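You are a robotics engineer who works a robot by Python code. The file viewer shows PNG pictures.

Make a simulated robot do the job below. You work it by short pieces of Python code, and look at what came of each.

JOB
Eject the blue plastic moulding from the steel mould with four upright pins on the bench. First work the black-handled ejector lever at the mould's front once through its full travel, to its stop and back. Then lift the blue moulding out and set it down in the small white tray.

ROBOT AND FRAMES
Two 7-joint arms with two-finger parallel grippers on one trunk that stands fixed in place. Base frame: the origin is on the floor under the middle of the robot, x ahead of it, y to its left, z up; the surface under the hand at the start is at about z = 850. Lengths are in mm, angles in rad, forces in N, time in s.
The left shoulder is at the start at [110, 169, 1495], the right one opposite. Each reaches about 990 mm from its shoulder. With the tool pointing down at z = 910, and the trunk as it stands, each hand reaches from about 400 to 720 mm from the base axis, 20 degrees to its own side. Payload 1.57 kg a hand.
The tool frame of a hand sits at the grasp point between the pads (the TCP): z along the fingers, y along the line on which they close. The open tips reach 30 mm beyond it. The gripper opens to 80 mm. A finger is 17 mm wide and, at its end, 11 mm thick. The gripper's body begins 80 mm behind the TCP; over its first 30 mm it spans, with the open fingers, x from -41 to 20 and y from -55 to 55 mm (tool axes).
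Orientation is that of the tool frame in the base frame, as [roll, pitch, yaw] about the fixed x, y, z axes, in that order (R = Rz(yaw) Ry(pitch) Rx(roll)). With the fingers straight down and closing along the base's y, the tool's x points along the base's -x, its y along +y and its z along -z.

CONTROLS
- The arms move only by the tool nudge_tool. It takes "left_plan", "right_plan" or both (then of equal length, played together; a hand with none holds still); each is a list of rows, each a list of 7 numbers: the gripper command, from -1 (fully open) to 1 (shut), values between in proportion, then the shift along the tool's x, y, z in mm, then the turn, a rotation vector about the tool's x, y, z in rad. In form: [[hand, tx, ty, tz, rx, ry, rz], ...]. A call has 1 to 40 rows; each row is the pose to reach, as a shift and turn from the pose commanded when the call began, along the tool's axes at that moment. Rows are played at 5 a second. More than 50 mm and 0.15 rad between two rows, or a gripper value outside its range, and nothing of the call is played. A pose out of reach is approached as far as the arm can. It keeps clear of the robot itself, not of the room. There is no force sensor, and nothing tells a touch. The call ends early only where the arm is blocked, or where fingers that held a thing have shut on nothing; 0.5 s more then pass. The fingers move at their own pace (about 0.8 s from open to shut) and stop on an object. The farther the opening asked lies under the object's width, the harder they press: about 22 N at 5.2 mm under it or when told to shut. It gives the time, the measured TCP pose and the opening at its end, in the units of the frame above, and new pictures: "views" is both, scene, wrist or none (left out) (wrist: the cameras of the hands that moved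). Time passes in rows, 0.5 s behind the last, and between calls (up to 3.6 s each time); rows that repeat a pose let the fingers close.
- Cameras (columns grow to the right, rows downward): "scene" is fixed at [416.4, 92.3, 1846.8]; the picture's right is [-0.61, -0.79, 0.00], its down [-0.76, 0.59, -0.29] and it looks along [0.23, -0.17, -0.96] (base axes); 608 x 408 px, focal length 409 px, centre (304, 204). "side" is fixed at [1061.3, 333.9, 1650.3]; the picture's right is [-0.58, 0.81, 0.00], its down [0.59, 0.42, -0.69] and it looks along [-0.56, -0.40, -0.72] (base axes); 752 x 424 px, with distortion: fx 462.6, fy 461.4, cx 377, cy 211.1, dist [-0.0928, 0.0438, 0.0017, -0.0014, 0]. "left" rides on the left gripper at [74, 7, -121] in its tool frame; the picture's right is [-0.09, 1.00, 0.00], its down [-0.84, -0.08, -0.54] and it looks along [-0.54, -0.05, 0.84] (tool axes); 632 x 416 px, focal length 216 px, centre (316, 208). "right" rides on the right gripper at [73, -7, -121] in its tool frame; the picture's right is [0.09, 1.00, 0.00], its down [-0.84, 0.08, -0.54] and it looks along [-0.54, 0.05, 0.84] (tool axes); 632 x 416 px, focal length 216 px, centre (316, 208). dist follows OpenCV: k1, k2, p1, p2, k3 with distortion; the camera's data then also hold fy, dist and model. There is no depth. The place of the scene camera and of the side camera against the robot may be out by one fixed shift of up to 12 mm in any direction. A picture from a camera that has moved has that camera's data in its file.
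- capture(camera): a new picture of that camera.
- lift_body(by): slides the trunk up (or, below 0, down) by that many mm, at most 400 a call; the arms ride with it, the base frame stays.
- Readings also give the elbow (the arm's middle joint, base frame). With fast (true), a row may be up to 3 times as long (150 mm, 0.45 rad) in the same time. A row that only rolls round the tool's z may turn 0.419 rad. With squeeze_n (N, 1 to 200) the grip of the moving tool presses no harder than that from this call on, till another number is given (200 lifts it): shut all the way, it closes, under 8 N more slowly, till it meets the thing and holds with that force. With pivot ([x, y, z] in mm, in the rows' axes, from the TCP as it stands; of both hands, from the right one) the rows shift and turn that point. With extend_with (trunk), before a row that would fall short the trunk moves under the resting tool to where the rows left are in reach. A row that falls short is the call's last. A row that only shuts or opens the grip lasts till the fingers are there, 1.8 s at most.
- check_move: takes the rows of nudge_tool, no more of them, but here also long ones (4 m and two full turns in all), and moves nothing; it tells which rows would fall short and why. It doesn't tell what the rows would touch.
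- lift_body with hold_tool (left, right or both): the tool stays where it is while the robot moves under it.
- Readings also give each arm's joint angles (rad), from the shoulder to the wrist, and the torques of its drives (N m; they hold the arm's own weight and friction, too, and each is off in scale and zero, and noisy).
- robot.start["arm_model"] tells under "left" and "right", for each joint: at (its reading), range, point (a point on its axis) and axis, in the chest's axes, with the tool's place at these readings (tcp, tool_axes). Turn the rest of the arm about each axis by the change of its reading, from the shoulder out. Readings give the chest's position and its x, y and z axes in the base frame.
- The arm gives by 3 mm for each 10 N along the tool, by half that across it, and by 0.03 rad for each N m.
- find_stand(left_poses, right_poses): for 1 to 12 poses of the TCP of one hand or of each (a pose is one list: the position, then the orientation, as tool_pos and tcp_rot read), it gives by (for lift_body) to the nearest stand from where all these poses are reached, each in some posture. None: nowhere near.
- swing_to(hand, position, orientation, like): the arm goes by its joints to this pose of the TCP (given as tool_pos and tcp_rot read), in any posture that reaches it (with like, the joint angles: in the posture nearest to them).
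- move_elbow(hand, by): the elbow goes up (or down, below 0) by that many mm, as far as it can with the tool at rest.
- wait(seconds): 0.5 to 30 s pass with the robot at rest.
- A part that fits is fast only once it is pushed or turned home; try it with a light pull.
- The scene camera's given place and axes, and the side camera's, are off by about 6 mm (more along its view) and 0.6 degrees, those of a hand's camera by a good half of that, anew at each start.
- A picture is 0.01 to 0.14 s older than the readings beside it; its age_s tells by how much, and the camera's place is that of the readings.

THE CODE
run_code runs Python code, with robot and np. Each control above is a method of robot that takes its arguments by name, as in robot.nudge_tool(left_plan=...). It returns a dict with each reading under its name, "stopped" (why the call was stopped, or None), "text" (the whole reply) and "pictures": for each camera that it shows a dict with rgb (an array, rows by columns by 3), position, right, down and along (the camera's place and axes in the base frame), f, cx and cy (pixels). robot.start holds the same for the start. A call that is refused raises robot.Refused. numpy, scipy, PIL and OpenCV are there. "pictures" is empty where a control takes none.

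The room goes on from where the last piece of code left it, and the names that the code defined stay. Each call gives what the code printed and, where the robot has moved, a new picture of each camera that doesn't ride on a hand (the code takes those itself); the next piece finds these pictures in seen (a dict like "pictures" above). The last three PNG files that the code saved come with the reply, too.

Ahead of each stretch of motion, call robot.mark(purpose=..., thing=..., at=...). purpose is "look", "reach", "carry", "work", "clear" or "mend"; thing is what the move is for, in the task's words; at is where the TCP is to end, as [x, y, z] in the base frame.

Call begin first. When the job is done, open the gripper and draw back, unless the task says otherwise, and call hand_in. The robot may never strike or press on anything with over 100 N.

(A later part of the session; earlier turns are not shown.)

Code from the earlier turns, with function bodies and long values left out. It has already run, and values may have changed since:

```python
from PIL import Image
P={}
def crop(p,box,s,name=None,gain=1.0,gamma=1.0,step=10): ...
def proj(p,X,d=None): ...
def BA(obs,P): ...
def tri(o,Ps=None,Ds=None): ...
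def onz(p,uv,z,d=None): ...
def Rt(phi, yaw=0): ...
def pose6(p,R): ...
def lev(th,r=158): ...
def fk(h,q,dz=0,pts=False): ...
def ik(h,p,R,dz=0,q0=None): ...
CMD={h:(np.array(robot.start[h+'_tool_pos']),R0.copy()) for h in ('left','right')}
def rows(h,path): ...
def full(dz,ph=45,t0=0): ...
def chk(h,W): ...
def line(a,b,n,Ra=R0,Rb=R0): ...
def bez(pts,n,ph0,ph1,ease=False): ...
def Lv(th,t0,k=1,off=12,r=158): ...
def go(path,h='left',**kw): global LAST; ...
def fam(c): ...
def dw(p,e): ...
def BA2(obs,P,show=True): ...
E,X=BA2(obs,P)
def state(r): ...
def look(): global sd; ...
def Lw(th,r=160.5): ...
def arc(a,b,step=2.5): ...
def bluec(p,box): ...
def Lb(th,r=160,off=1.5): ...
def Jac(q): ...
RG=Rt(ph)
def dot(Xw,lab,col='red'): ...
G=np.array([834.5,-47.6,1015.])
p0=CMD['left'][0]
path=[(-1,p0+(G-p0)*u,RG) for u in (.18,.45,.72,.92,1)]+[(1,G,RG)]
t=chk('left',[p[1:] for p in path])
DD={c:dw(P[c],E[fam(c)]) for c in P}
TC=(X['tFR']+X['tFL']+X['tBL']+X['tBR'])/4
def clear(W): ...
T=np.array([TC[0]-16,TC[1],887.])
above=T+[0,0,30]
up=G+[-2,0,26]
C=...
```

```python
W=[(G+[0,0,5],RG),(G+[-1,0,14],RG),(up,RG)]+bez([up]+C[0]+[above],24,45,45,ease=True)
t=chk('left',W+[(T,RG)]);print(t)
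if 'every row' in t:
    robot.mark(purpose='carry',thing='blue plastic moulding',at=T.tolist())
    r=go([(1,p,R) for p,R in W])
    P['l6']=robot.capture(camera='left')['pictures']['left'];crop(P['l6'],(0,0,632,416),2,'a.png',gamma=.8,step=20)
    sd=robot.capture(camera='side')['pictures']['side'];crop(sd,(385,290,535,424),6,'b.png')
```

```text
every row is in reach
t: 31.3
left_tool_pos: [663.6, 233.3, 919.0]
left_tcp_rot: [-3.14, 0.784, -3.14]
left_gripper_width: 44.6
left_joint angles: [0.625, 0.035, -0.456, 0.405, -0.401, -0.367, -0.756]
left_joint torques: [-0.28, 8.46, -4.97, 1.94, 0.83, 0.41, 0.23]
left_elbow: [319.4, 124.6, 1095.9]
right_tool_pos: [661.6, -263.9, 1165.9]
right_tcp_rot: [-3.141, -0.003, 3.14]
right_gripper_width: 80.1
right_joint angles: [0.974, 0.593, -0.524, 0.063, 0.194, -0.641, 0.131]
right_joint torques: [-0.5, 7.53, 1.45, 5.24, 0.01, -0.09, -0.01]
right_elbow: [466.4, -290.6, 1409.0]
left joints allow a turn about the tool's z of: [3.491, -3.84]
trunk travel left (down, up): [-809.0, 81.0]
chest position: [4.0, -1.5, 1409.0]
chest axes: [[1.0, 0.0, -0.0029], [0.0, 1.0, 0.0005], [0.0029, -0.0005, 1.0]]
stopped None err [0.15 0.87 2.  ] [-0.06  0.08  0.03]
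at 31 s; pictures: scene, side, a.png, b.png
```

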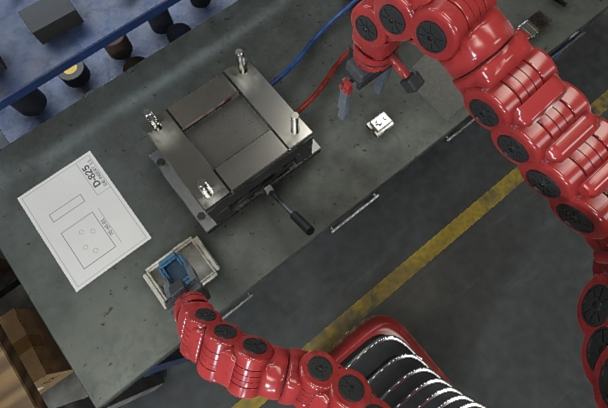

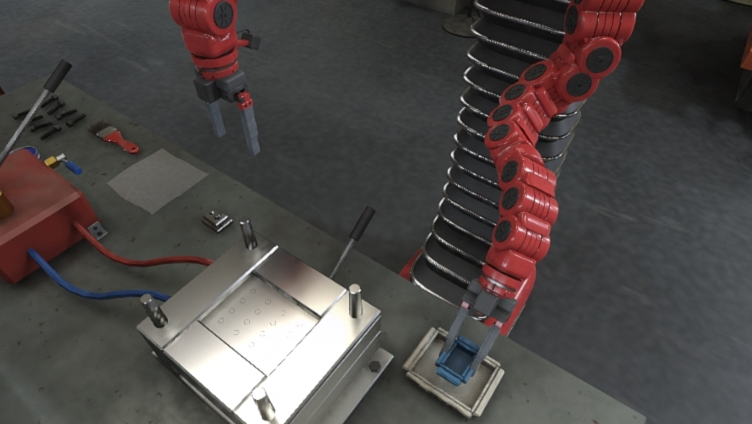

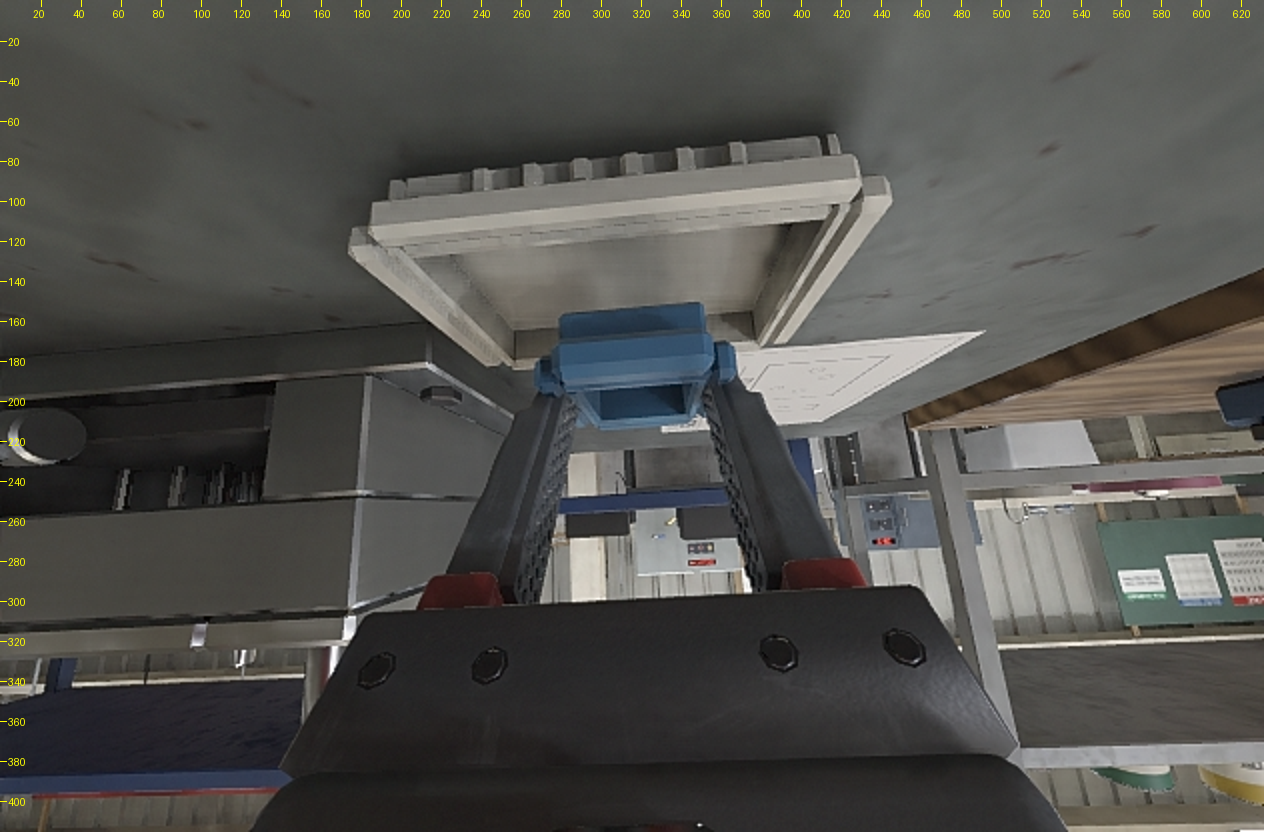

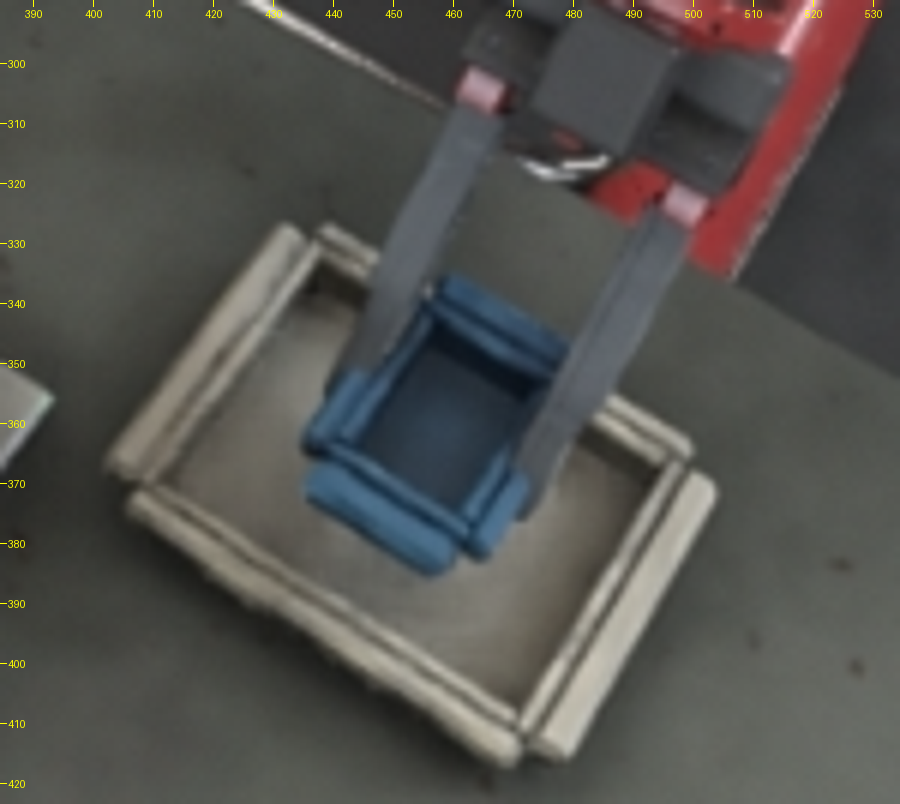

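```python
DD={c:dw(P[c],E[fam(c)]) for c in P}
fl,res=tri(dict(l1=(550,251),l6=(376,155),left=(355.5,138.5),right=(571,167)),P,DD);print(fl,res)
print(onz(P['l6'],(256.5,164.5),fl[2],DD['l6']),onz(P['l6'],(376,155),fl[2],DD['l6']))
zb=919-33.3;print('front bottom corners',onz(P['l6'],(280,156),zb,DD['l6']),onz(P['l6'],(350.5,150),zb,DD['l6']))
T[2]=np.clip(fl[2],851,856)+33.3-2-1.2;print(T)
p0=CMD['left'][0]
path=[(1,p0+(T-p0)*u,RG) for u in (.2,.5,.75,.92,1)]
t=chk('left',[p[1:] for p in path]);print(t)
if 'every row' in t:
    robot.mark(purpose='carry',thing='blue plastic moulding',at=T.tolist())
    r=go(path)
    P['l7']=robot.capture(camera='left')['pictures']['left'];crop(P['l7'],(140,100,500,300),4,'a.png',gamma=.8,step=20)
    sd=robot.capture(camera='side')['pictures']['side'];crop(sd,(385,290,535,424),6,'b.png')
```

```text
[723.79 290.84 856.85] [ 0.8  0.2 -0.4 -0.5 -0.2  0.3 -0.1 -0.1]
[724.93 173.62 856.85] [725.07 291.52 856.85]
front bottom corners [652.82 213.69 885.7 ] [652.51 258.04 885.7 ]
[663.45 232.43 886.1 ]
every row is in reach
t: 32.8
left_tool_pos: [662.3, 233.0, 887.3]
left_tcp_rot: [-3.14, 0.784, -3.14]
left_gripper_width: 44.6
left_joint angles: [0.675, 0.033, -0.428, 0.372, -0.339, -0.33, -0.757]
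left_joint torques: [-0.65, 6.2, -4.51, 0.01, 0.68, -0.2, 0.19]
left_elbow: [318.8, 130.7, 1078.4]
right_tool_pos: [661.6, -264.0, 1166.0]
right_tcp_rot: [-3.141, -0.003, 3.14]
right_gripper_width: 80.1
right_joint angles: [0.974, 0.593, -0.524, 0.063, 0.194, -0.641, 0.131]
right_joint torques: [-0.81, 7.38, 1.86, 5.35, 0.0, -0.13, -0.02]
right_elbow: [466.4, -290.6, 1409.0]
left joints allow a turn about the tool's z of: [3.491, -4.014]
trunk travel left (down, up): [-809.0, 81.0]
chest position: [3.9, -1.6, 1409.0]
chest axes: [[1.0, 0.0, -0.0028], [0.0, 1.0, 0.0005], [0.0028, -0.0005, 1.0]]
stopped None err [-1.15  0.57  1.2 ] [-0.06  0.08  0.03]
at 33 s; pictures: scene, side, a.png, b.png
```

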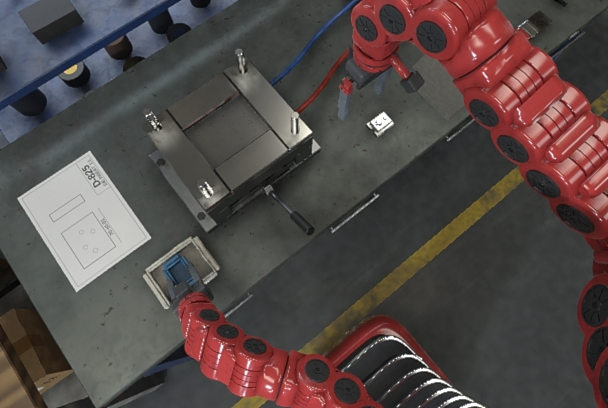

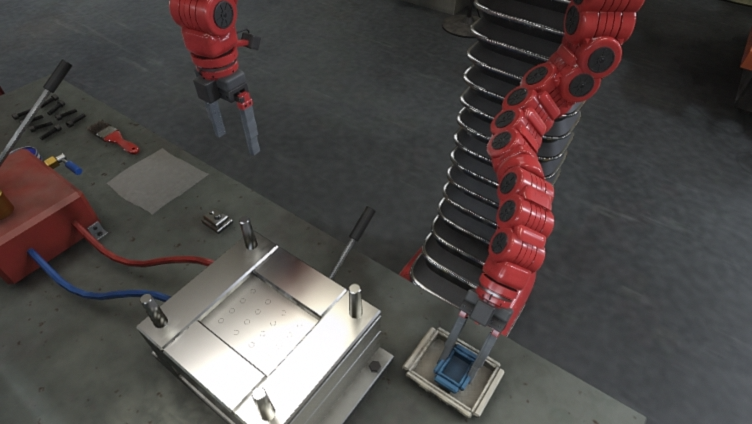

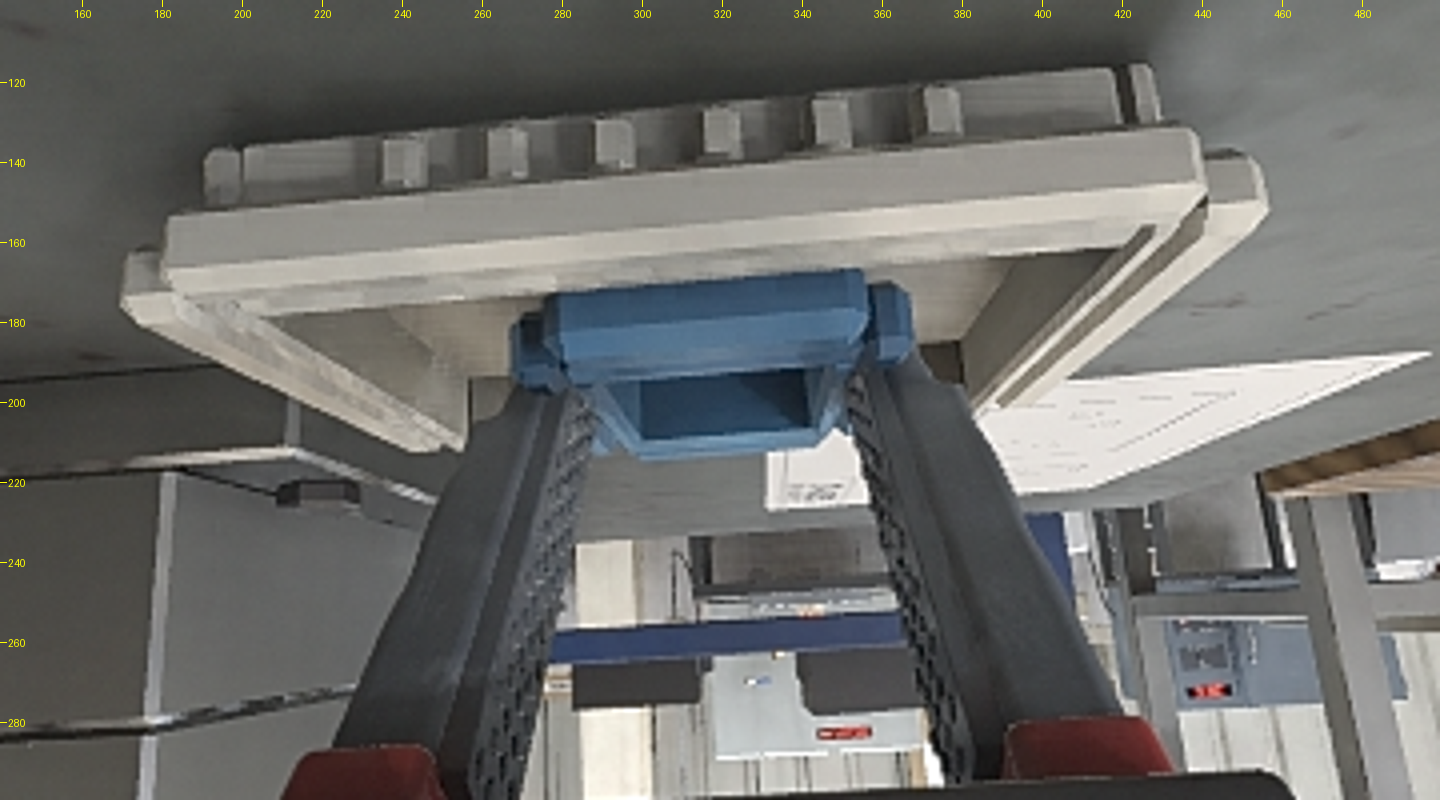

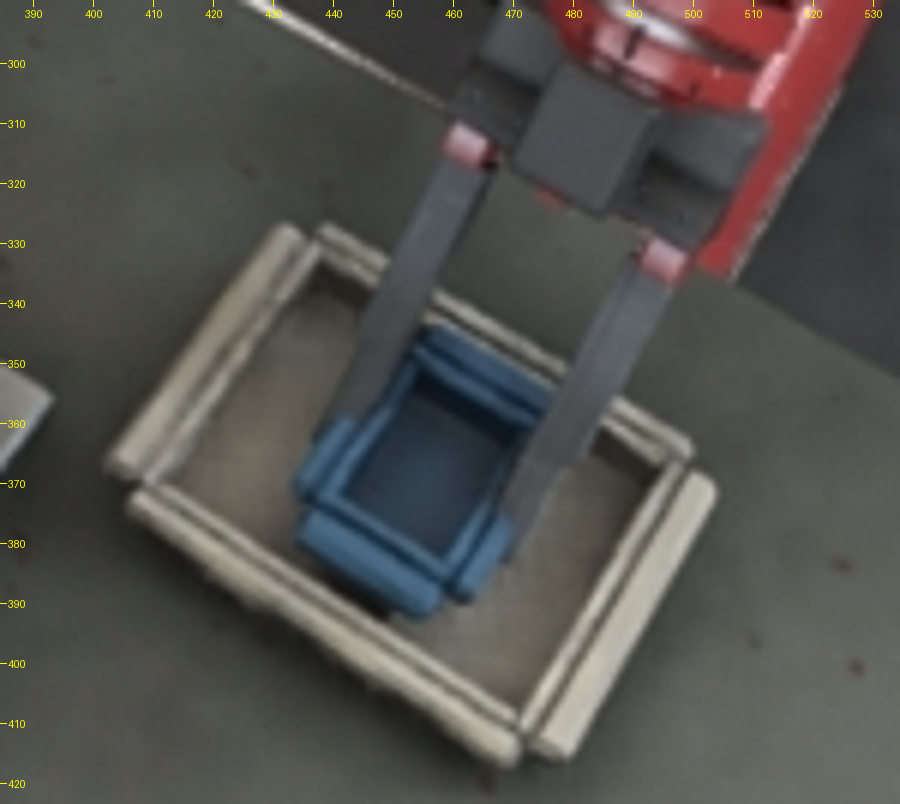

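```python
p0=CMD['left'][0];end=p0+[-55,0,135]
W=bez([p0,p0+[-10,0,60],end],8,45,40,ease=True)
t=chk('left',W);print(t)
if 'every row' in t:
    robot.mark(purpose='clear',thing='blue plastic moulding',at=end.tolist())
    r=go([(-0.75,p0,RG)]+[(-0.75 if i<2 else -1,p,R) for i,(p,R) in enumerate(W)])
    crop(robot.capture(camera='left')['pictures']['left'],(0,0,632,416),2,'a.png',gamma=.8,step=20)
    sd=robot.capture(camera='side')['pictures']['side'];crop(sd,(385,290,535,424),6,'b.png')
    sc=robot.capture(camera='scene')['pictures']['scene']
    W=Image.new('RGB',(1440,720));W.paste(crop(P['scene'],(245,165,325,245),9,gamma=.6),(0,0));W.paste(crop(sc,(245,165,325,245),9,gamma=.6),(720,0));W.save('c.png')
```

```text
every row is in reach
t: 35.5
left_tool_pos: [607.9, 232.1, 1020.8]
left_tcp_rot: [-3.14, 0.7, -3.141]
left_gripper_width: 79.9
left_joint angles: [0.265, 0.065, -0.485, 0.578, -0.672, -0.552, -0.791]
left_joint torques: [-0.63, 8.33, -1.85, 0.41, 0.92, 0.66, 0.27]
left_elbow: [320.2, 95.3, 1151.7]
right_tool_pos: [661.6, -263.9, 1165.9]
right_tcp_rot: [-3.141, -0.003, 3.14]
right_gripper_width: 80.1
right_joint angles: [0.974, 0.593, -0.522, 0.063, 0.194, -0.641, 0.131]
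right_joint torques: [-0.38, 7.69, 1.46, 5.11, -0.03, -0.18, 0.03]
right_elbow: [466.4, -290.6, 1409.0]
left joints allow a turn about the tool's z of: [3.491, -3.84]
trunk travel left (down, up): [-809.0, 81.0]
chest position: [3.9, -1.5, 1409.2]
chest axes: [[1.0, 0.0, -0.0027], [0.0, 1.0, 0.0005], [0.0027, -0.0005, 1.0]]
stopped None err [-0.55 -0.33 -0.3 ] [-0.07 -0.11 -0.02]
at 36 s; pictures: scene, side, a.png, b.png, c.png
```

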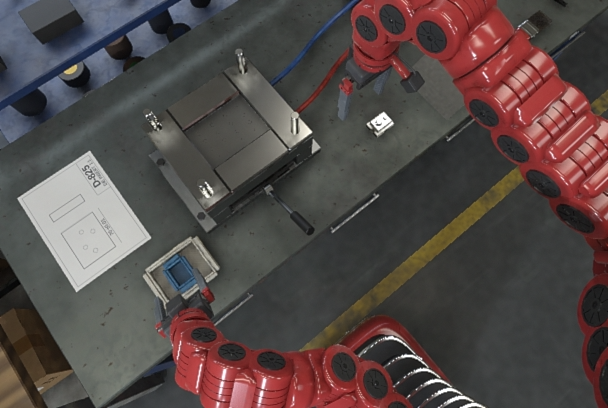

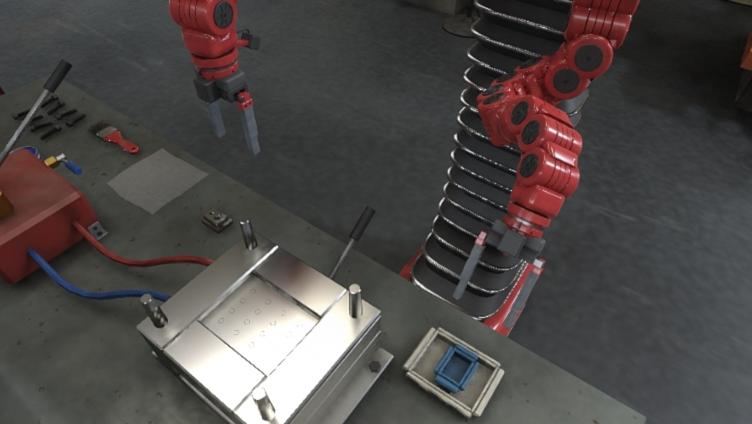

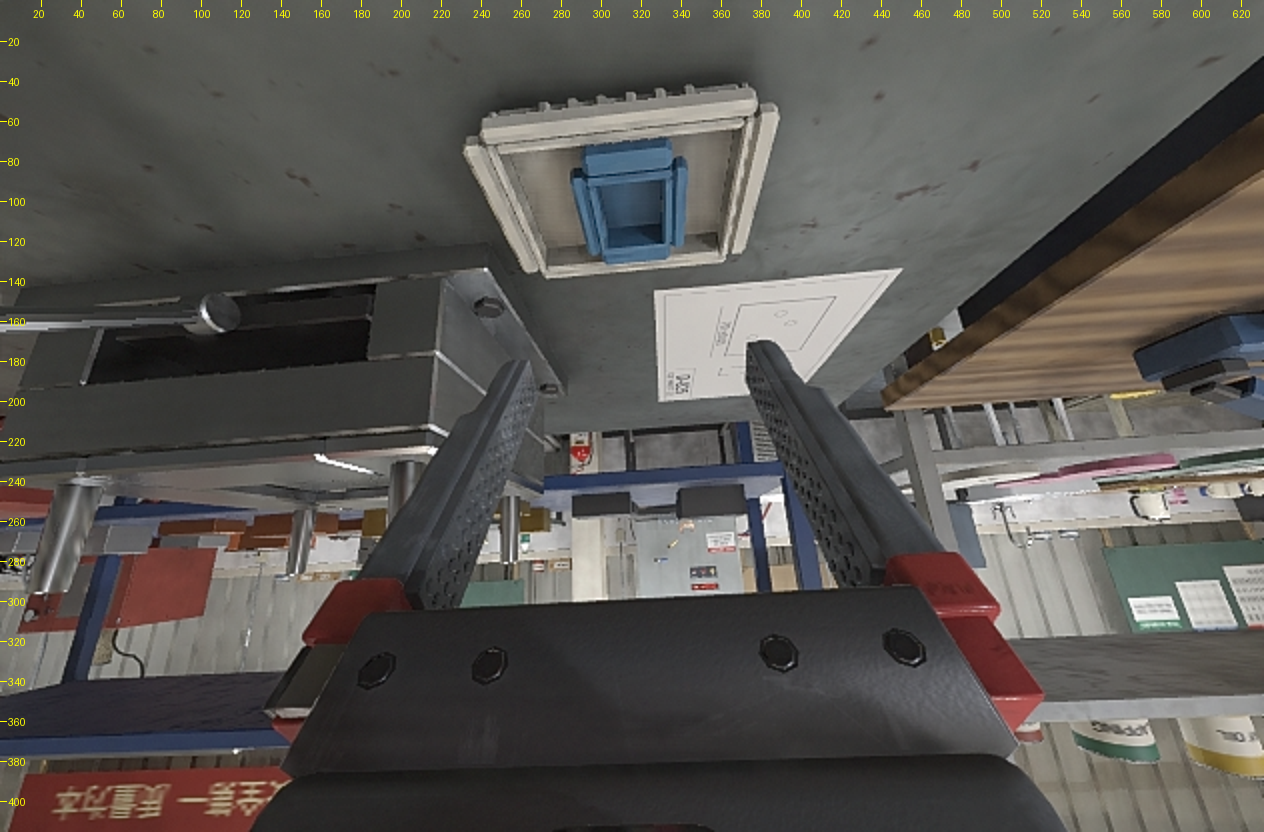

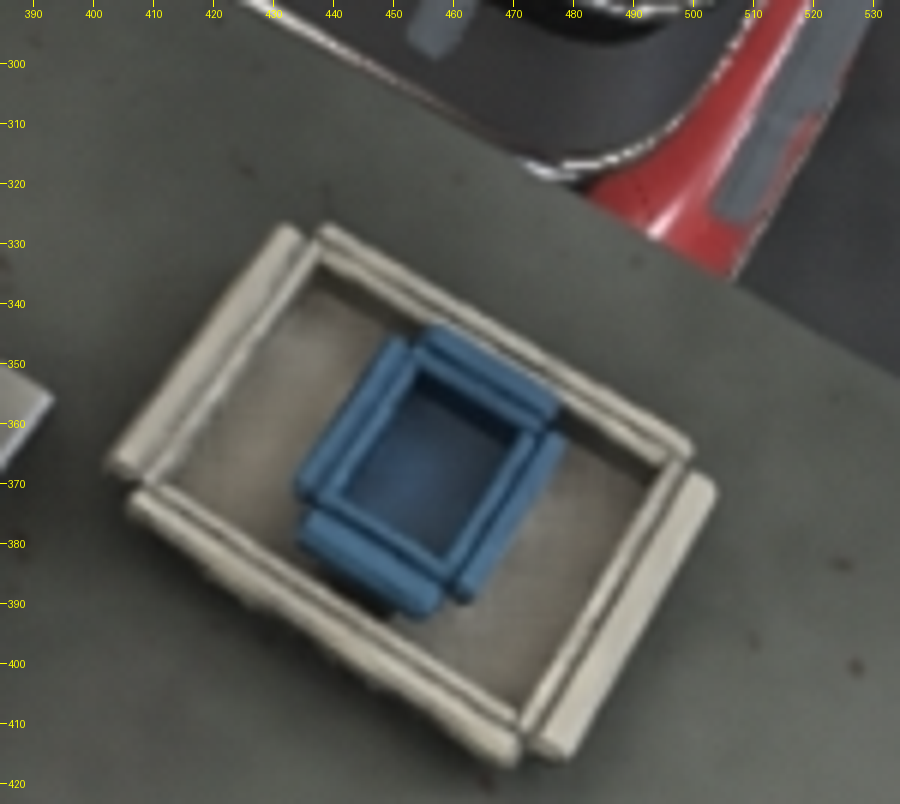

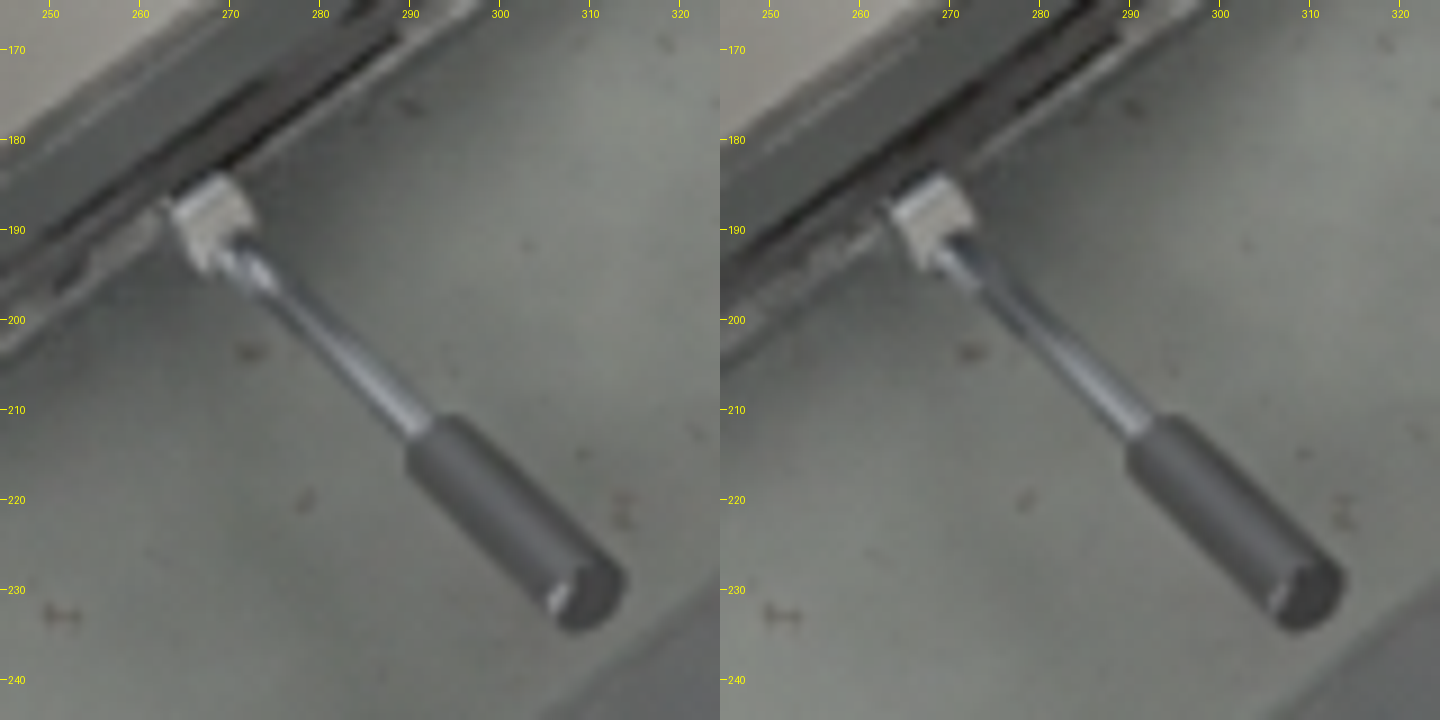

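Request:
hand_in()

```text
Handed in.
```

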